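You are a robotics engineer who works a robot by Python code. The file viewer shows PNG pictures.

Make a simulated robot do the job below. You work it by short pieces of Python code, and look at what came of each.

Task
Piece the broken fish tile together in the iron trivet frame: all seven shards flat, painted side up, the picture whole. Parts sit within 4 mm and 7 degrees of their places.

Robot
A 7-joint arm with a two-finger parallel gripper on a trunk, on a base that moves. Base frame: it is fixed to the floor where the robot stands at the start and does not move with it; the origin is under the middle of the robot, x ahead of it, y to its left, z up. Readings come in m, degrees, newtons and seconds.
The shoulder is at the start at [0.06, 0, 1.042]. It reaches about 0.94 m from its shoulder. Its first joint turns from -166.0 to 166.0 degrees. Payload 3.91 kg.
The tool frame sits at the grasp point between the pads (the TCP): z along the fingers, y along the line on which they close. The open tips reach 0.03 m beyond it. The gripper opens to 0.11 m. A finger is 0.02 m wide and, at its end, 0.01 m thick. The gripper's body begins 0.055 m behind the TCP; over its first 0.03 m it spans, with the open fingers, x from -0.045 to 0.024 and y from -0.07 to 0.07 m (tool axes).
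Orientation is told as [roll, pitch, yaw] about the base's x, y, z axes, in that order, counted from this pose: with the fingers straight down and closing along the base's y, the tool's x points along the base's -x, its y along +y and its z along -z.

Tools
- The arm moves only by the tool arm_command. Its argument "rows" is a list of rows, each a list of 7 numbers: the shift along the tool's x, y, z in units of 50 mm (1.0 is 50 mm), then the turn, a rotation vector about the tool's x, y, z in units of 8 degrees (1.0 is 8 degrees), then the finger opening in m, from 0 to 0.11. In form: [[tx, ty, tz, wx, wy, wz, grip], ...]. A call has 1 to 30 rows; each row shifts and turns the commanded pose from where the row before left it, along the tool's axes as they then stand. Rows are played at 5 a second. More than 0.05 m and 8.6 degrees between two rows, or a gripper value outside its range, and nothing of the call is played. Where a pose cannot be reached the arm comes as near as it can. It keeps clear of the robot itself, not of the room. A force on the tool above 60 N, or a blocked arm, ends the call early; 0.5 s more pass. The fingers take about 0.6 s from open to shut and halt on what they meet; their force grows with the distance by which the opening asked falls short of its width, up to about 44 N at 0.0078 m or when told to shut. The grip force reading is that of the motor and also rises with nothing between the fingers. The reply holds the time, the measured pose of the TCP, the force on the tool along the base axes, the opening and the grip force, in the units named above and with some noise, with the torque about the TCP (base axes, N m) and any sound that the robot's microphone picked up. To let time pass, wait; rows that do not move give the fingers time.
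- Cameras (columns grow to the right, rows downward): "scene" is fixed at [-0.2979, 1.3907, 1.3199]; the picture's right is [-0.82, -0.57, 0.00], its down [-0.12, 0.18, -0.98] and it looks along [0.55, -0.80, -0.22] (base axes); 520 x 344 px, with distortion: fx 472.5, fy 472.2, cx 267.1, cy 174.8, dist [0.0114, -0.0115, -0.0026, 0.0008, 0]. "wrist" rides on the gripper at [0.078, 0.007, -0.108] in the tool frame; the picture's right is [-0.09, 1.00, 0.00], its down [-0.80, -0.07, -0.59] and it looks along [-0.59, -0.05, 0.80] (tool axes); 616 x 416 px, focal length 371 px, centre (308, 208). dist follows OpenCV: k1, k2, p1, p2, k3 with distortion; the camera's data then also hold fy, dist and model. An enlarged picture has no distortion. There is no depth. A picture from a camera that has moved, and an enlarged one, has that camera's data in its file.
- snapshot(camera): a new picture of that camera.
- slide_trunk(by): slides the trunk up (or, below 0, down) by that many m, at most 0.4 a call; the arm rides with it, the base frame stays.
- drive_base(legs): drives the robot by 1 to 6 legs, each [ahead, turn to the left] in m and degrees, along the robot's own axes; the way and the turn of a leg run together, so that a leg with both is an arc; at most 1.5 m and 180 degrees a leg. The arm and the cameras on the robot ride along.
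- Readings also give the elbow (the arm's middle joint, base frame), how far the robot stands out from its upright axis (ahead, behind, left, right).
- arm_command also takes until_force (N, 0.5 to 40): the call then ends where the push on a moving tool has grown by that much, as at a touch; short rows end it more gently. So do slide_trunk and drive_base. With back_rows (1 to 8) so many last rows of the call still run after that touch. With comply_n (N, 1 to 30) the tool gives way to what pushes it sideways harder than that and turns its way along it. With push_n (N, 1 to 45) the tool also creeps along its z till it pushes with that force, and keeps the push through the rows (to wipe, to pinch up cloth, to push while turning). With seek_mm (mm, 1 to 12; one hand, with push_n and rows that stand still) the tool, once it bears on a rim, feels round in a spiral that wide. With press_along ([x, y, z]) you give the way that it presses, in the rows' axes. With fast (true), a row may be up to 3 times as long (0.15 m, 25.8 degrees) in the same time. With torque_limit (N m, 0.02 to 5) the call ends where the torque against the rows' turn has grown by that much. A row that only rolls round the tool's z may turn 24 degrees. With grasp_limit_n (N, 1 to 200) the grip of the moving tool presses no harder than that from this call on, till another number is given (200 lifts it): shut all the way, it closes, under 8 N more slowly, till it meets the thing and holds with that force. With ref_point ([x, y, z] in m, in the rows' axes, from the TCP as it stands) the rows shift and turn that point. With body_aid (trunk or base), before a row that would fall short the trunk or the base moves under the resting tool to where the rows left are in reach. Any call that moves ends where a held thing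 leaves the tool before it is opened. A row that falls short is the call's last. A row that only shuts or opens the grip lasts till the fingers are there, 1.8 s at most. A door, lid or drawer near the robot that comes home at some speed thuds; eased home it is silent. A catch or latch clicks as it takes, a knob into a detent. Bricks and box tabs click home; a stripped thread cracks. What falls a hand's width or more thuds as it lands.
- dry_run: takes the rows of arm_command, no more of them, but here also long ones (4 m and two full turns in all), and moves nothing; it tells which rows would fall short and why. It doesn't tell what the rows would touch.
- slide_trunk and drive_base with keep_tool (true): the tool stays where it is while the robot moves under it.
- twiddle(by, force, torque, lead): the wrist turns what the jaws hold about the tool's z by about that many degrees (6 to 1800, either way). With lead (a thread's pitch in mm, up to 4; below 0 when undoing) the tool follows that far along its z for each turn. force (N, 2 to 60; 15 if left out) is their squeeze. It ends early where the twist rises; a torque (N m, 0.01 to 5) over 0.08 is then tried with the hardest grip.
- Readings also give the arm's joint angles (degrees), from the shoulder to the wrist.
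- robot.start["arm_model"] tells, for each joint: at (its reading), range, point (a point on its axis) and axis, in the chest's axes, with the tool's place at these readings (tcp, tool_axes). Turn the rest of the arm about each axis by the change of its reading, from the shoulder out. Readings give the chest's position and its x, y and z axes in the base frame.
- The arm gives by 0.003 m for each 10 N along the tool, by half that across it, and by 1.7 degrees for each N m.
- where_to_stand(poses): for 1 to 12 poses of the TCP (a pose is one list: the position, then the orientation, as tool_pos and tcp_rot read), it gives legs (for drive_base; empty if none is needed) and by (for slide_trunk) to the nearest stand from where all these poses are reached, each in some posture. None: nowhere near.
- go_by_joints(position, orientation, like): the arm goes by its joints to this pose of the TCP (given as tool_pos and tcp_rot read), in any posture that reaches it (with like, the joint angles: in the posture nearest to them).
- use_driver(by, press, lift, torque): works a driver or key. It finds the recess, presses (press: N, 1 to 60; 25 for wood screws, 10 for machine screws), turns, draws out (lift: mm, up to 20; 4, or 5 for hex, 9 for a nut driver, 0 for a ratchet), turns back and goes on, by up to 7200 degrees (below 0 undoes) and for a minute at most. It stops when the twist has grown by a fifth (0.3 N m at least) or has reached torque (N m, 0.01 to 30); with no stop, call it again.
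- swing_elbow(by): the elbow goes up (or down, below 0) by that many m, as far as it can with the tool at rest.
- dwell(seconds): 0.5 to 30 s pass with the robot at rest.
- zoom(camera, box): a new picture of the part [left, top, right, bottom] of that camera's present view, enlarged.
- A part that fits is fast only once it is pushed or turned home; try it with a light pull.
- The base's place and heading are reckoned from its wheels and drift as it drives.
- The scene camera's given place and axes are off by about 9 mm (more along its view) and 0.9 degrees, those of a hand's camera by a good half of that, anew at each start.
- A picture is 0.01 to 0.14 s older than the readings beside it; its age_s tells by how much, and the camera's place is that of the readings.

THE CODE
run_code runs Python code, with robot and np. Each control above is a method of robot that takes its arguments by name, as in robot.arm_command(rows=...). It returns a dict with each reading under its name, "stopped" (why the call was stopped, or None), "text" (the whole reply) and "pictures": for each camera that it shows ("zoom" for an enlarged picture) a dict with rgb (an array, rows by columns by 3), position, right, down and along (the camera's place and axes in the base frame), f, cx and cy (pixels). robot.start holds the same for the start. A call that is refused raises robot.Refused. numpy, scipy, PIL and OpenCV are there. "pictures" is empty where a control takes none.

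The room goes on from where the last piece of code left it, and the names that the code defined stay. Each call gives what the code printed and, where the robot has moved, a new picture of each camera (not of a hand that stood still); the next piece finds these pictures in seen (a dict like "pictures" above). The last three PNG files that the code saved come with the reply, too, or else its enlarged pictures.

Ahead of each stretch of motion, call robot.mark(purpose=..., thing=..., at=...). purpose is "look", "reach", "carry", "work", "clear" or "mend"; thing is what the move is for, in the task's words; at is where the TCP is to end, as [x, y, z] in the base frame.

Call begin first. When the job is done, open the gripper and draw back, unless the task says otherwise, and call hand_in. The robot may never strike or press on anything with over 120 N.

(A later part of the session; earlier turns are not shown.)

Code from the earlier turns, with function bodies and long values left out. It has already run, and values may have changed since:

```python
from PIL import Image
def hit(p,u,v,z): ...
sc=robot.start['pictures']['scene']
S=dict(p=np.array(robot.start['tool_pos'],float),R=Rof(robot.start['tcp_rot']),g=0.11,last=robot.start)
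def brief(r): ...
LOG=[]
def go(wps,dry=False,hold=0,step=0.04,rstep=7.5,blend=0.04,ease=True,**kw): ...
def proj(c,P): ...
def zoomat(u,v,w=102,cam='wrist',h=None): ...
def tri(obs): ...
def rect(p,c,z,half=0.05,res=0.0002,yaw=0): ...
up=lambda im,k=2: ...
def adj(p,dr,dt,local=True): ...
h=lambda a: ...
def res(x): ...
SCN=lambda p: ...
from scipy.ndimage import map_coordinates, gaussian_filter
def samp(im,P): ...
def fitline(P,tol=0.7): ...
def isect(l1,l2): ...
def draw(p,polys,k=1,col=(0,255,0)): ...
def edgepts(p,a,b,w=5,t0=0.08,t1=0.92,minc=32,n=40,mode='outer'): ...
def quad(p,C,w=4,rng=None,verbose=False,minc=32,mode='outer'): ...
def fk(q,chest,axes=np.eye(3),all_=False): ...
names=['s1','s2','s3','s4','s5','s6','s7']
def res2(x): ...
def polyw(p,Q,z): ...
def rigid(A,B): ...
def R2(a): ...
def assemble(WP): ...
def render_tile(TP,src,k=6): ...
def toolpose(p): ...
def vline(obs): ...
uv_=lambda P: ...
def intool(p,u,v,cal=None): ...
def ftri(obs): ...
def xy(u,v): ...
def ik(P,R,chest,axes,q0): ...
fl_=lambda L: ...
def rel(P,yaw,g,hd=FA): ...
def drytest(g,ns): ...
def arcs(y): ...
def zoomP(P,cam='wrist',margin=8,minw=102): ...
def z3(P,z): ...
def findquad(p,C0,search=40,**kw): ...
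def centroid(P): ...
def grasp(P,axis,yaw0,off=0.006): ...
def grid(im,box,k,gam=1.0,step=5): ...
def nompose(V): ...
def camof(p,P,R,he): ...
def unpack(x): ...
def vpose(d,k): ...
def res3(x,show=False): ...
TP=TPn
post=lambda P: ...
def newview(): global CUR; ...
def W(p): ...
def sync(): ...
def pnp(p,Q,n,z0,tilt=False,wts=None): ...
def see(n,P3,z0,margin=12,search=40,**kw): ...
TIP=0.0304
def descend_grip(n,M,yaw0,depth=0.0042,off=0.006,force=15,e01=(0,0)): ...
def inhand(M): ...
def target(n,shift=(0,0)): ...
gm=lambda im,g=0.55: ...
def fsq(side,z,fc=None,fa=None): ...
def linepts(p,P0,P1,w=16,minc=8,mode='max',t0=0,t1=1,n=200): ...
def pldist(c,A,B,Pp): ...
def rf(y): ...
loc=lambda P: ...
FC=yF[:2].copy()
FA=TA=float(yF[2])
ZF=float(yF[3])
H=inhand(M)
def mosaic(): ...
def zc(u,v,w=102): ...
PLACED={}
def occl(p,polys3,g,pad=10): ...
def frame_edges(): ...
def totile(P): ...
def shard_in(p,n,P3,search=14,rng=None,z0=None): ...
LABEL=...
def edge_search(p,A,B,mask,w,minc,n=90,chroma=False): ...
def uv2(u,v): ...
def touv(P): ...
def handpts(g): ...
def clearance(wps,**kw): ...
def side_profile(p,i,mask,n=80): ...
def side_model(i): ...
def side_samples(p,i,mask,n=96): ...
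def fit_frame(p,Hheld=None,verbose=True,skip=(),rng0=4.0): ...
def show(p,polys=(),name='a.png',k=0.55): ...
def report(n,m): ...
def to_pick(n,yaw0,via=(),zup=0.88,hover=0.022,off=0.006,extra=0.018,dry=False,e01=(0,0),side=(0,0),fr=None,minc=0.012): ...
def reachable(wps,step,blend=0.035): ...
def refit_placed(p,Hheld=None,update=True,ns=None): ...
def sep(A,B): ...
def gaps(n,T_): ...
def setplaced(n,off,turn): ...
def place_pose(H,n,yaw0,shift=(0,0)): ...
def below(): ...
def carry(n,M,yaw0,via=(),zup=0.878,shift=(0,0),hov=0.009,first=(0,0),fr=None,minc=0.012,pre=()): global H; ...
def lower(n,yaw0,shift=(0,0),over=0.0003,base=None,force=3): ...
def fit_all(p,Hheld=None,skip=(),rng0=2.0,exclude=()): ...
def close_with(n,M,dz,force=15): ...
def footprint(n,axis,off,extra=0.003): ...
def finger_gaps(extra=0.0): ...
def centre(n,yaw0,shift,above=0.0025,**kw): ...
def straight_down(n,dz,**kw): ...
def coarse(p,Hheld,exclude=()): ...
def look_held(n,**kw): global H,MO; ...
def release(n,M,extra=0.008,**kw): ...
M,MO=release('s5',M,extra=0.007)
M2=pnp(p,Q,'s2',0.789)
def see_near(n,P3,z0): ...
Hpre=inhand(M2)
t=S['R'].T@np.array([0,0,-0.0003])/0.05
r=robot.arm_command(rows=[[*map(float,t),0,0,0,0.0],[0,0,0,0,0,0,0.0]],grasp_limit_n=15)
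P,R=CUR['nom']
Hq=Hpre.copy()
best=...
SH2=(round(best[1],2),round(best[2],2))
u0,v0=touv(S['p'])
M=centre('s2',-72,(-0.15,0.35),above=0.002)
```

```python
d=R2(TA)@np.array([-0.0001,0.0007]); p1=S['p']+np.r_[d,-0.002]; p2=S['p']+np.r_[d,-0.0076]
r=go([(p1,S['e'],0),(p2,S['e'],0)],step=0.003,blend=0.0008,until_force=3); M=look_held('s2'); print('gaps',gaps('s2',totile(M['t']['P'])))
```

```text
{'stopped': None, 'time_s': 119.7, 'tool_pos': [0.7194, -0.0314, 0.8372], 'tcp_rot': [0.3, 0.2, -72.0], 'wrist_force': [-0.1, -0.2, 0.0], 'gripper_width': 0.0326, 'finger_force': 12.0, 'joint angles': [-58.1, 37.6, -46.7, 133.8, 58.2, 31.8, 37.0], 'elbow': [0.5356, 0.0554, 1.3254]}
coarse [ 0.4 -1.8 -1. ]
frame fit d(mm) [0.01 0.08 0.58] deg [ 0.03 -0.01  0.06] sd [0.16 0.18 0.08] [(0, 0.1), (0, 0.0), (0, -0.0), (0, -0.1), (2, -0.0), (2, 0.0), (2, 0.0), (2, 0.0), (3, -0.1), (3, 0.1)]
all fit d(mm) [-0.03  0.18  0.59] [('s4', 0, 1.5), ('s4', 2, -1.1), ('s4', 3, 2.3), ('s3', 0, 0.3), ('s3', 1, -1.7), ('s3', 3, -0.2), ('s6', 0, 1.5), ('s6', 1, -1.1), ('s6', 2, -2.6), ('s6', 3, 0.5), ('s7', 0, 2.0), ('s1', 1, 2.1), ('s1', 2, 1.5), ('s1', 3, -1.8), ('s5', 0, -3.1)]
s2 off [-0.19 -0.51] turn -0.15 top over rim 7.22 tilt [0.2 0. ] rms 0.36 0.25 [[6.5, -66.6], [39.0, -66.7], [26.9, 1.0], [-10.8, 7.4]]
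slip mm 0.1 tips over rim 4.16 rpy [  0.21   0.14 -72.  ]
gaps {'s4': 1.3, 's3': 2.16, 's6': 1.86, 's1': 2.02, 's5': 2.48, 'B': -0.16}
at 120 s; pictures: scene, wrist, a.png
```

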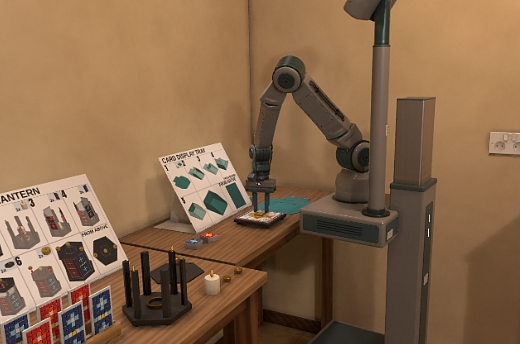

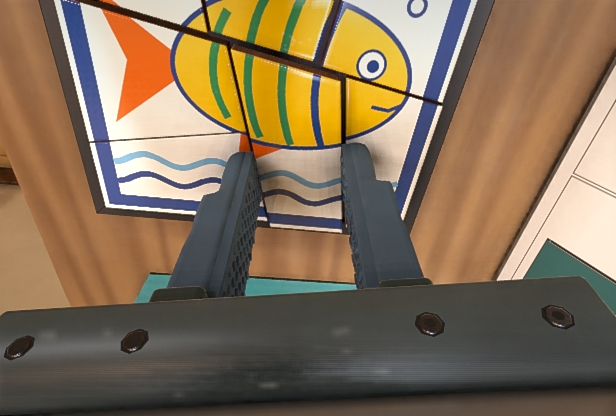

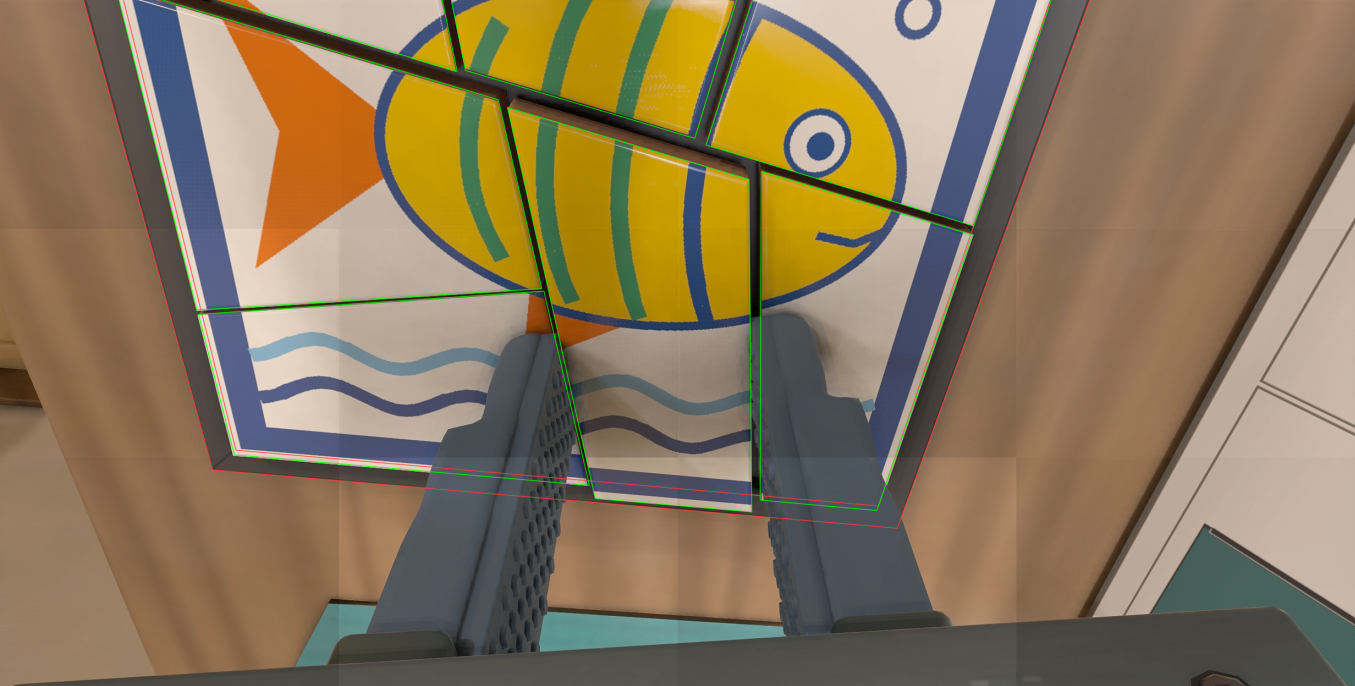

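```python
d=R2(TA)@np.array([0.0,0.001])
r=go([(S['p']+np.r_[d,0],S['e'],0)],step=0.003,until_force=3); M=look_held('s2'); print('gaps',gaps('s2',totile(M['t']['P'])))
```

```text
{'stopped': None, 'time_s': 120.2, 'tool_pos': [0.7195, -0.0313, 0.8373], 'tcp_rot': [0.3, 0.2, -72.0], 'wrist_force': [-0.4, 0.3, -0.4], 'gripper_width': 0.0326, 'finger_force': 11.9, 'joint angles': [-58.2, 37.6, -46.7, 133.8, 58.1, 31.8, 37.1], 'elbow': [0.5356, 0.0554, 1.3254]}
coarse [ 0.6 -1.6 -1. ]
frame fit d(mm) [-0.16  0.04  0.63] deg [ 0.04 -0.03  0.06] sd [0.13 0.16 0.08] [(0, 0.1), (0, 0.0), (0, -0.0), (0, -0.1), (2, 0.0), (2, 0.0), (2, 0.0), (2, 0.0), (3, -0.2), (3, 0.1), (3, 0.1)]
all fit d(mm) [-0.16  0.15  0.64] [('s4', 0, 2.1), ('s4', 2, 3.8), ('s4', 3, 2.2), ('s3', 0, 1.0), ('s3', 1, -1.7), ('s3', 3, -0.4), ('s6', 0, 2.1), ('s6', 1, -1.1), ('s6', 2, -3.4), ('s6', 3, 0.4), ('s7', 0, 2.8), ('s1', 1, 2.1), ('s1', 2, 0.8), ('s1', 3, -1.7), ('s5', 0, -2.3)]
s2 off [ 0.01 -0.25] turn -0.14 top over rim 7.38 tilt [0.2 0. ] rms 0.41 0.27 [[6.7, -66.3], [39.2, -66.4], [27.1, 1.2], [-10.6, 7.7]]
slip mm 0.0 tips over rim 4.3 rpy [  0.21   0.15 -71.99]
gaps {'s4': 1.56, 's3': 1.87, 's6': 2.1, 's1': 1.77, 's5': 2.2, 'B': 0.11}
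at 120 s; pictures: scene, wrist, a.png
```

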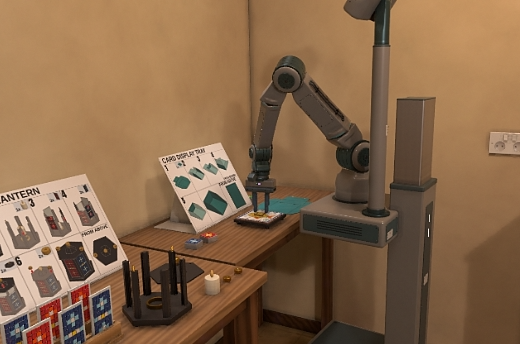

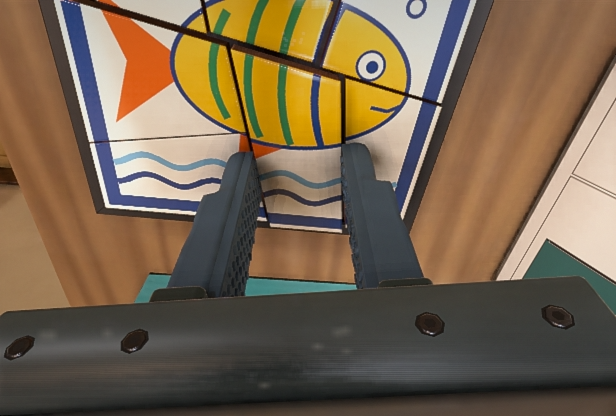

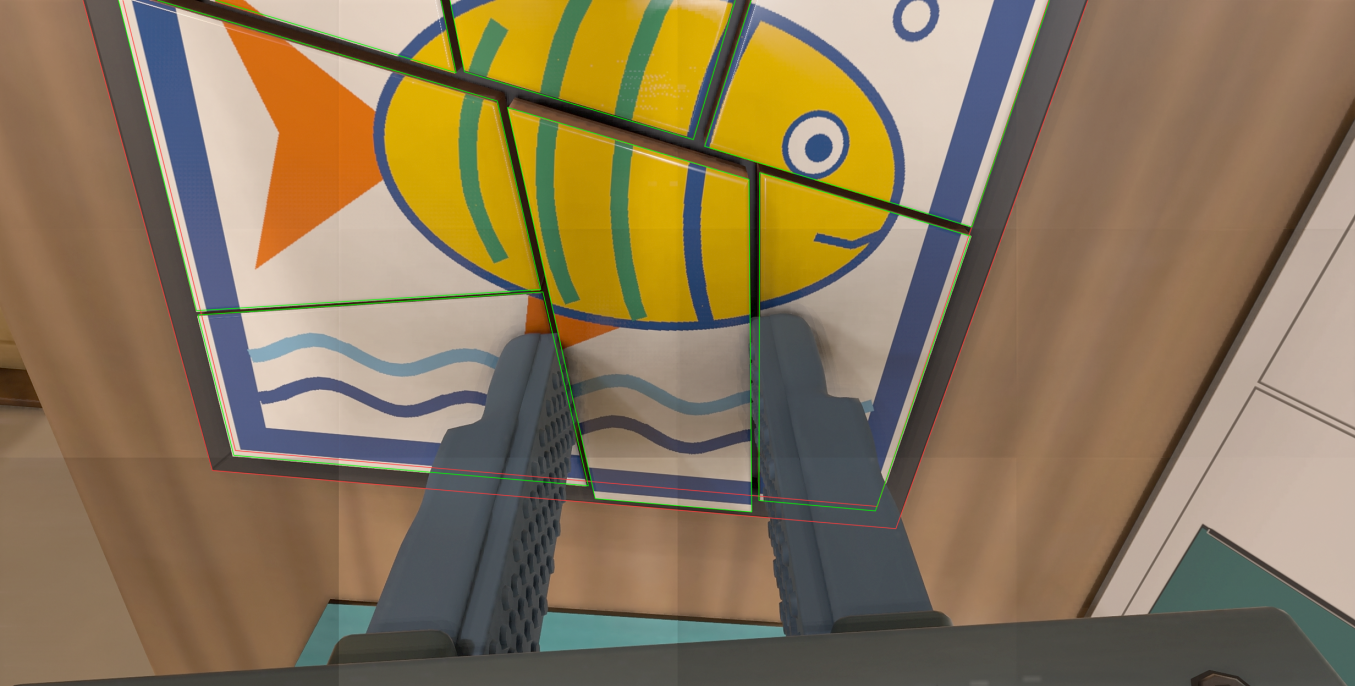

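```python
d=R2(TA)@np.array([0.0,0.0006]); t=S['R'].T@np.r_[d,0]/0.05; g=round(S['last']['gripper_width']+0.008,4)
robot.mark(purpose='clear',thing=LABEL['s2'],at=[float(S['p'][0]),float(S['p'][1]),0.95])
r=robot.arm_command(rows=[[*map(float,t),0,0,0,0.0],[0,0,0,0,0,0,g]]); S['p']=S['p']+np.r_[d,0]; S['g']=g; S['last']=r; LOG.append(r); brief(r)
newview(); MO=mosaic(); n='s2'; P3=z3(M['t']['P'][:,:2]+d,ZF+0.0036); PLACED[n]=P3; coarse(MO,None,(n,)); fit_all(MO,exclude=(n,),rng0=0.8)
m=shard_in(MO,n,P3,search=0); report(n,m); refit_placed(MO,ns=[n]); print('gaps',gaps(n,totile(PLACED[n])))
show(MO,[proj(W(MO),P_) for P_ in PLACED.values()])
Image.fromarray(up(zoomat(260,215,86,'scene')['rgb'])).save('b.png')
```

```text
{'stopped': None, 'time_s': 120.9, 'tool_pos': [0.7208, -0.0313, 0.8346], 'tcp_rot': [0.3, 0.2, -72.0], 'wrist_force': [0.8, 0.4, -0.4], 'gripper_width': 0.0411, 'finger_force': 0.1, 'joint angles': [-58.2, 37.7, -46.7, 133.8, 58.2, 31.7, 37.2], 'elbow': [0.5356, 0.0554, 1.3254]}
coarse [-0.6 -0.2  1. ]
frame fit d(mm) [-0.03 -0.4  -0.27] deg [ 0.01 -0.04  0.02] sd [0.12 0.15 0.08] [(0, 0.0), (0, 0.0), (0, -0.0), (0, -0.0), (2, 0.0), (2, 0.0), (2, -0.0), (2, -0.0), (3, -0.1), (3, 0.1), (3, 0.0), (3, 0.0)]
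all fit d(mm) [ 0.   -0.25 -0.27] [('s4', 0, 2.1), ('s4', 1, -2.9), ('s4', 2, 3.8), ('s4', 3, 2.2), ('s3', 0, 1.2), ('s3', 1, -1.7), ('s3', 3, -0.1), ('s6', 0, 2.3), ('s6', 1, -1.5), ('s6', 2, -3.7), ('s6', 3, 0.6), ('s7', 0, 3.2), ('s1', 1, 2.0), ('s1', 2, 0.6), ('s1', 3, -1.6), ('s5', 0, -2.0)]
s2 off [0.17 0.34] turn -0.05 top over rim 3.72 tilt [-0.1 -0.1] rms 0.16 0.08 [[6.9, -65.8], [39.4, -65.8], [27.2, 1.9], [-10.5, 8.2]]
  placed s2 off [0.17 0.28] turn -0.11 [(0, 50, 0.6), (1, 49, 0.1), (2, 38, 0.3), (3, 49, 0.1)]
gaps {'s4': 1.84, 's3': 1.32, 's6': 2.37, 's1': 1.51, 's5': 1.67, 'B': 0.65}
at 121 s; pictures: scene, wrist, a.png, b.png
```

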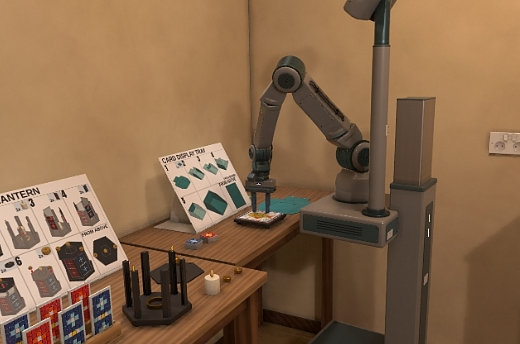

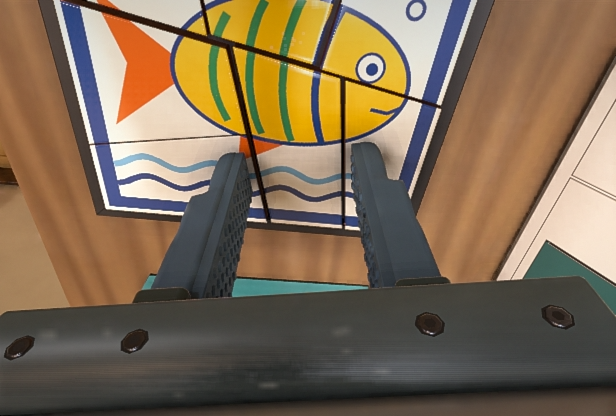

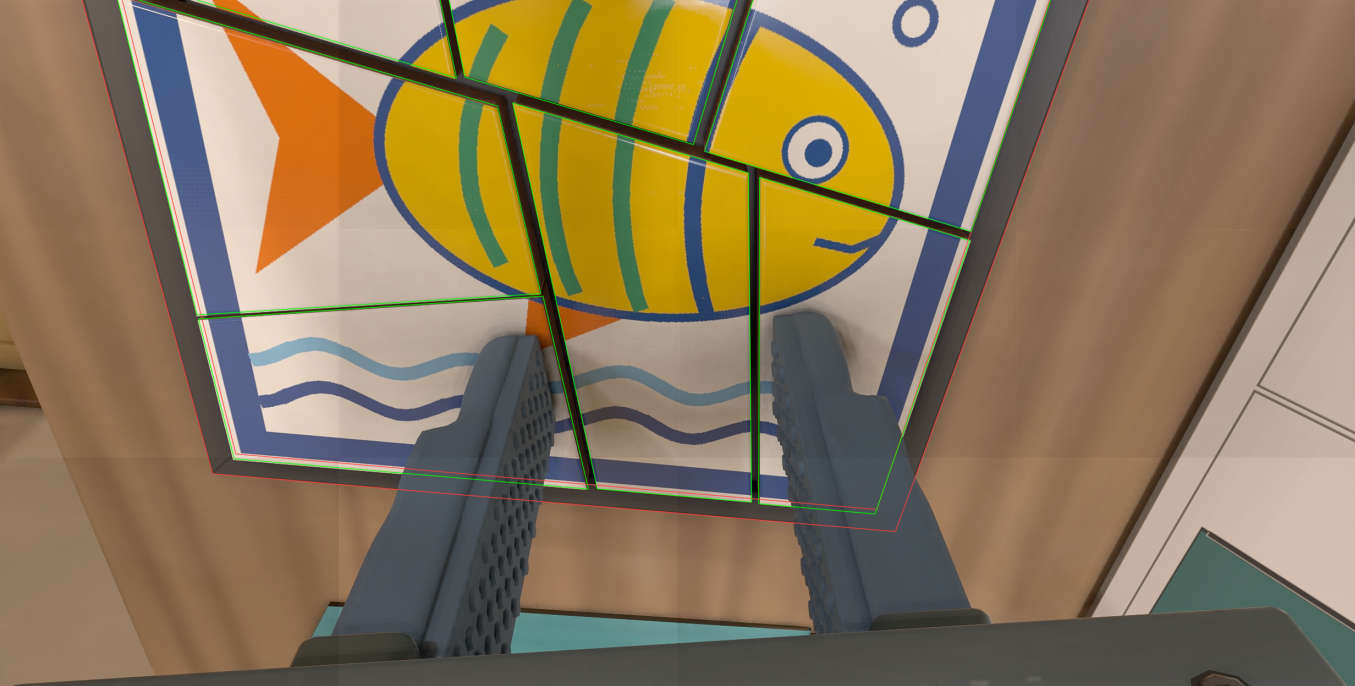

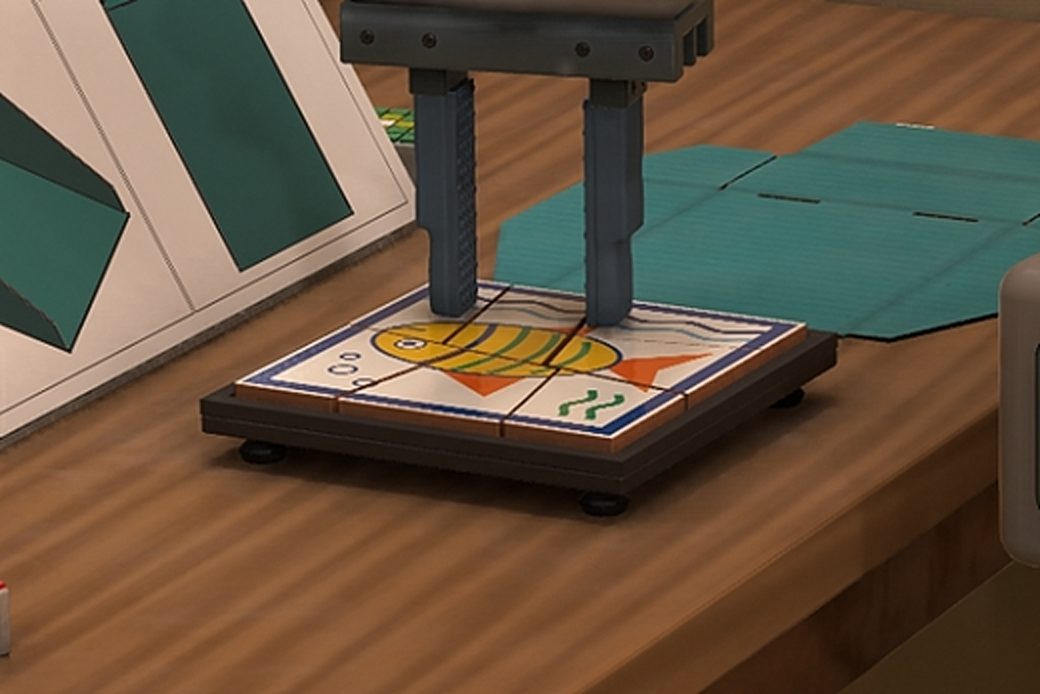

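```python
p0=S['p'].copy(); e=S['e'].copy(); q=p0[:2]+R2(TA)@np.array([-0.025,0.08])
wps=[([*p0[:2],p0[2]+0.045],e,0.05),([*q,0.985],[0,0,e[2]-5],0.11)]
print(clearance(wps))
if reachable(wps,0.035):
    robot.mark(purpose='clear',thing='fish tile',at=[float(q[0]),float(q[1]),0.985])
    r=go(wps,step=0.035,blend=0.025)
    newview(); MO=mosaic(); coarse(MO,None); fit_all(MO,rng0=0.8); refit_placed(MO)
    for n in names: report(n,shard_in(MO,n,PLACED[n],search=0))
    zt_=zoomP(fsq(0.16,ZF),margin=4); im=rect(W(MO)|{'rgb':MO['rgb']},FC,ZF+0.0036,0.085,0.0002,np.degrees(TA)+90)
    Image.fromarray(im).save('a.png')
    Image.fromarray(up(zoomat(260,215,86,'scene')['rgb'])).save('b.png')
    now=robot.snapshot(camera='scene')['pictures']['scene']['rgb']
    Image.fromarray(np.vstack([up(sc['rgb'][130:344,0:350],3),up(now[130:344,0:350],3)])).save('c.png')
```

```text
{'card': 0.073, 'wall': 0.293}
{'stopped': None, 'time_s': 122.7, 'tool_pos': [0.6868, 0.0475, 0.9853], 'tcp_rot': [0.4, 0.1, -76.8], 'wrist_force': [0.1, 0.1, -0.4], 'gripper_width': 0.1098, 'finger_force': 0.1, 'joint angles': [-98.5, 25.6, -79.0, 128.0, 33.0, 51.4, 76.2], 'elbow': [0.3912, 0.0287, 1.3804]}
coarse [ 0.2 -1.2 -1. ]
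frame fit d(mm) [-0.2  -0.43 -0.06] deg [ 0.04 -0.02  0.07] sd [0.45 0.28 0.21] [(0, 0.1), (0, 0.0), (0, 0.0), (0, -0.0), (1, 0.1), (1, -0.1), (1, -0.1), (1, 0.1), (2, 0.1), (2, 0.0), (2, 0.0), (2, -0.0), (3, -0.1), (3, -0.1), (3, -0.0), (3, 0.1)]
all fit d(mm) [-0.11 -0.31 -0.1 ] [('s4', 0, 1.0), ('s4', 1, -1.2), ('s4', 2, 1.5), ('s4', 3, 0.3), ('s3', 0, 1.2), ('s3', 1, -1.1), ('s3', 2, -4.1), ('s3', 3, 0.1), ('s6', 0, 4.0), ('s6', 1, -0.5), ('s6', 2, -2.0), ('s6', 3, -0.3), ('s7', 0, 2.3), ('s7', 1, -0.2), ('s7', 2, -3.2), ('s7', 3, -0.2), ('s1', 0, 0.2), ('s1', 1, 0.6), ('s1', 2, 0.0), ('s1', 3, -0.4), ('s5', 0, 0.1), ('s5', 1, -0.8), ('s5', 2, -0.8), ('s5', 3, 0.2), ('s2', 0, 0.1), ('s2', 1, -0.1), ('s2', 2, -0.3), ('s2', 3, 0.1)]
  placed s4 off [-0.41  0.02] turn 0.09 [(0, 50, 1.2), (1, 49, -0.4), (2, 46, 1.1), (3, 50, -0.5)]
  placed s3 off [ 0.13 -0.54] turn -0.24 [(0, 42, -1.4), (1, 50, -0.4), (2, 50, -1.1), (3, 44, -0.1)]
  placed s6 off [-0.16 -1.59] turn -0.11 [(0, 50, 1.3), (1, 50, -0.2), (2, 48, 1.1), (3, 50, 0.2)]
  placed s7 off [ 0.02 -0.67] turn -0.06 [(0, 49, -0.1), (1, 50, 0.1), (2, 50, -0.1), (3, 50, 0.1)]
  placed s1 off [0.38 0.7 ] turn -0.49 [(0, 50, 2.7), (1, 50, 0.2), (2, 48, 2.3), (3, 50, 0.6)]
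  placed s5 off [-0.49  0.27] turn 0.08 [(0, 50, -0.3), (1, 36, -0.4), (2, 50, -0.4), (3, 50, -0.3)]
  placed s2 off [0.15 0.25] turn -0.05 [(0, 50, -0.0), (1, 49, -0.1), (2, 47, -0.0), (3, 50, -0.1)]
s1 off [-0.15  2.03] turn -0.38 top over rim 6.07 tilt [-1.2  0.4] rms 0.72 0.29 [[40.5, -64.0], [65.7, -64.2], [66.2, -3.1], [28.8, 3.4]]
s2 off [0.16 0.2 ] turn -0.03 top over rim 3.49 tilt [-0.  -0.1] rms 0.07 0.07 [[6.9, -65.9], [39.4, -65.9], [27.2, 1.7], [-10.5, 8.0]]
s3 off [-0.1  -0.65] turn -0.53 top over rim 4.63 tilt [-1.4  0.8] rms 0.73 0.19 [[19.2, 3.9], [65.7, -4.3], [66.3, 65.3], [31.0, 65.5]]
s4 off [-0.47 -0.38] turn 0.28 top over rim 2.93 tilt [-1.5 -0.5] rms 0.89 0.4 [[-66.5, -66.6], [4.8, -66.4], [-5.5, -23.8], [-66.6, -35.3]]
s5 off [-0.45  0.09] turn 0.02 top over rim 2.97 tilt [-0.   0.4] rms 0.15 0.08 [[-17.7, 10.8], [17.7, 4.9], [28.8, 66.2], [-27.8, 66.2]]
s6 off [-0.21 -1.47] turn 0.18 top over rim 3.81 tilt [-1.7 -0.6] rms 0.82 0.13 [[-66.2, -34.8], [-5.5, -23.5], [-12.8, 7.0], [-66.4, 15.8]]
s7 off [ 0.02 -0.71] turn -0.17 top over rim 3.47 tilt [-0.   0.7] rms 0.28 0.13 [[-66.2, 18.3], [-18.8, 10.2], [-28.9, 65.3], [-66.0, 65.5]]
at 123 s; pictures: scene, wrist, a.png, b.png, c.png
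```

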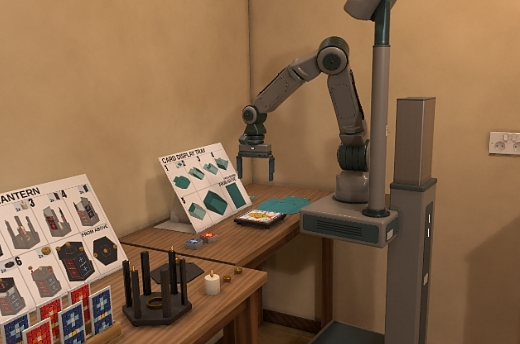

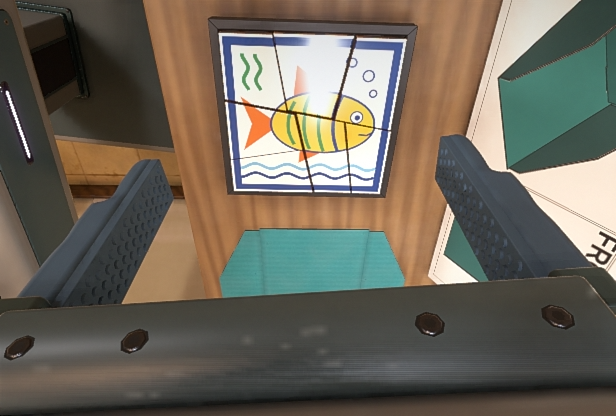

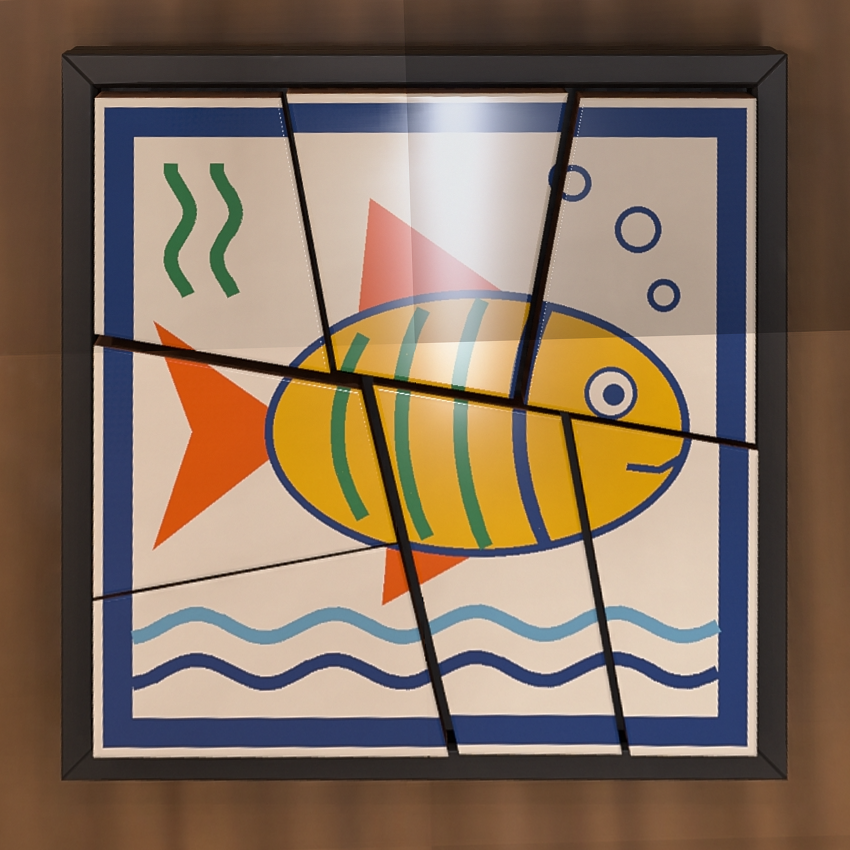

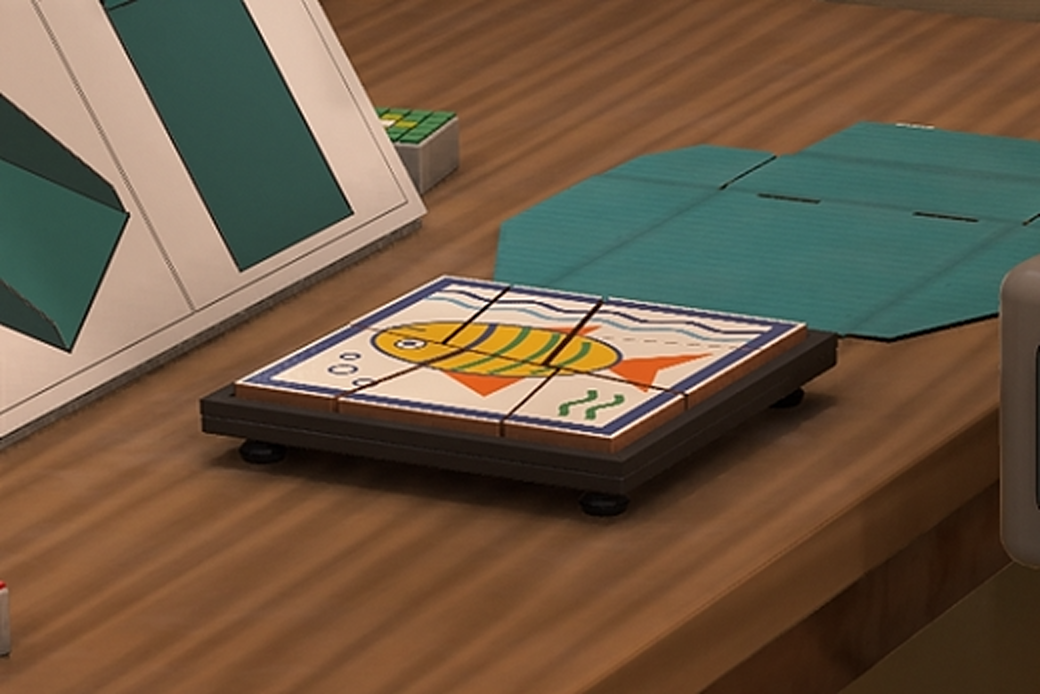

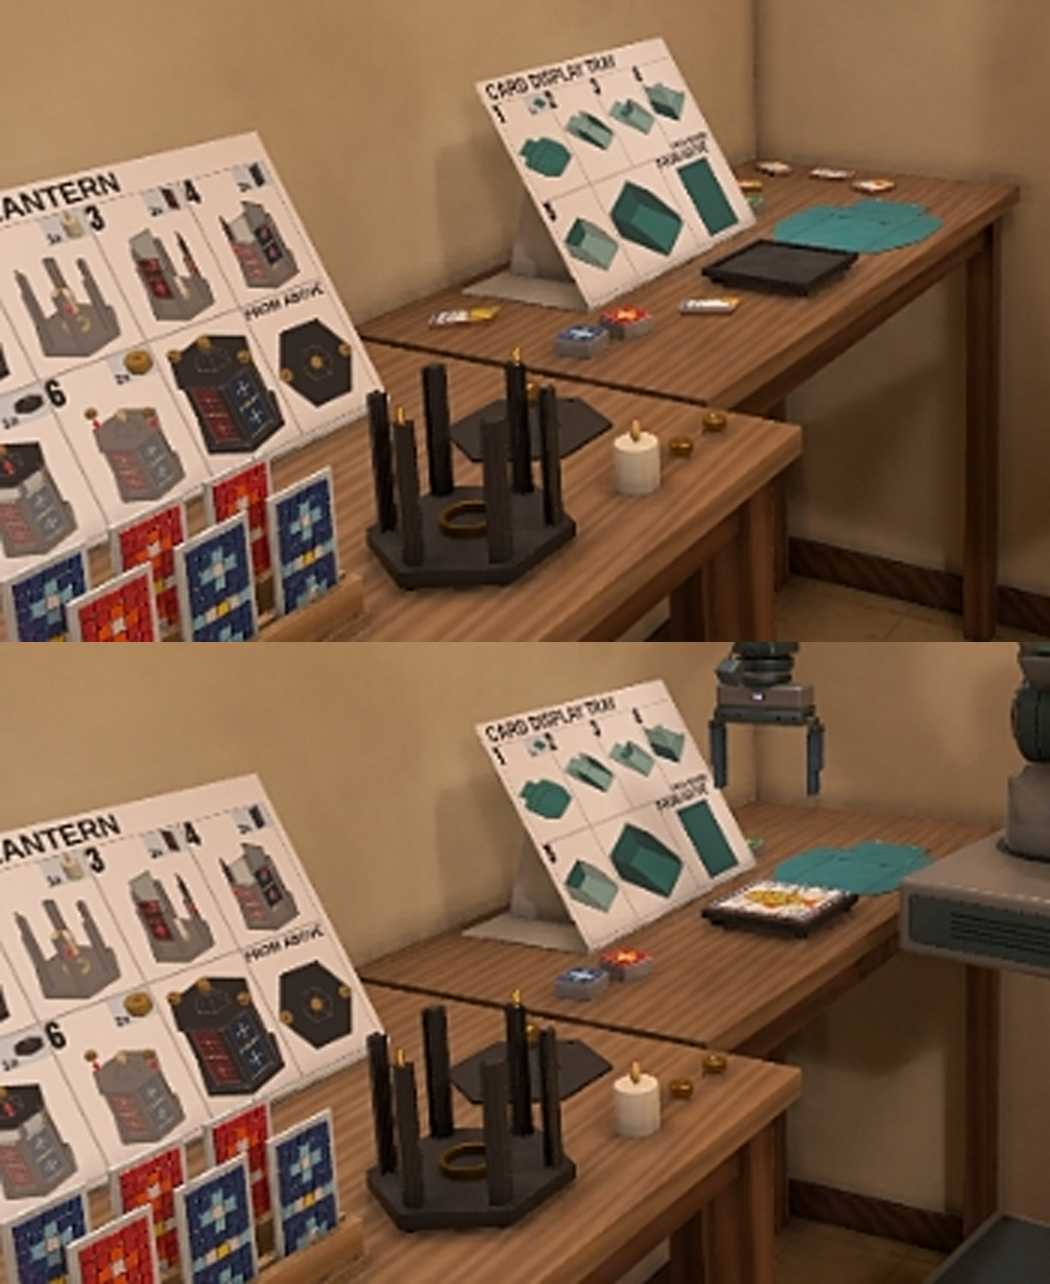

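```python
def quad_pol(p,C,w=4):
    V=gaussian_filter(p['rgb'].max(2).astype(float),0.6); C=np.array(C,float); s=np.arange(-w-1,w+1.01,0.25)
    for it in range(2):
        Ls=[]
        for i in range(4):
            a,b=C[i],C[(i+1)%4]; d=(b-a)/np.linalg.norm(b-a); nn=np.array([-d[1],d[0]]); pts=[]
            for t in np.linspace(0.06,0.94,50):
                c=a+t*(b-a); X=c+s[:,None]*nn; pr=map_coordinates(V,[X[:,1]-0.5,X[:,0]-0.5],order=1); g=pr[:-8]-pr[8:]; k=int(np.argmax(g))
                if g[k]>35 and 0<k<len(g)-1:
                    l_,h_=max(0,k-5),min(len(g),k+6); ww=np.clip(g[l_:h_]-0.7*g[k],0,None); pts.append(c+nn*(ww@s[4:-4][l_:h_])/ww.sum())
            Ls.append(fitline(np.array(pts)) if len(pts)>5 else (a,d,None))
        C=np.array([isect(Ls[i-1],Ls[i]) for i in range(4)])
    return C
for n in names:
    Q=quad_pol(MO,proj(W(MO),PLACED[n])); m=pnp(MO,Q,n,ZF+0.0036); m['t']=pnp(MO,Q,n,ZF+0.0036,True)
    T_=totile(np.array([hit(W(MO),*uv,ZF+0.0036) for uv in Q]))
    print(n,'off mm',(T_.mean(0)-TP[n].mean(0)).round(1),'turn',round(np.degrees(rigid(TP[n],T_)[0]),1),'top over rim',round((m['c'][2]-ZF)*1000,1),'tilt',m['t']['tilt'].round(1),'rms',round(m['rms'],2))
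```

```text
s1 off mm [ 0.4 -0. ] turn -0.2 top over rim 3.8 tilt [-0. -0.] rms 0.04
s2 off mm [0.2 0.2] turn -0.0 top over rim 3.6 tilt [ 0. -0.] rms 0.06
s3 off mm [ 0.1 -0.5] turn -0.2 top over rim 1.9 tilt [ 0.5 -0.4] rms 0.31
s4 off mm [-0.4 -0.3] turn 0.2 top over rim 3.0 tilt [-0.1  0.2] rms 0.17
s5 off mm [-0.5  0.3] turn 0.1 top over rim 2.9 tilt [-0.1  0.3] rms 0.11
s6 off mm [-0.2 -1.3] turn -0.0 top over rim 3.2 tilt [-0.   0.3] rms 0.18
s7 off mm [ 0.  -0.7] turn -0.1 top over rim 3.4 tilt [0.  0.6] rms 0.26
at 123 s; pictures: none, as the robot has not moved
```

Request:
hand_in()

```text
Handed in.
```

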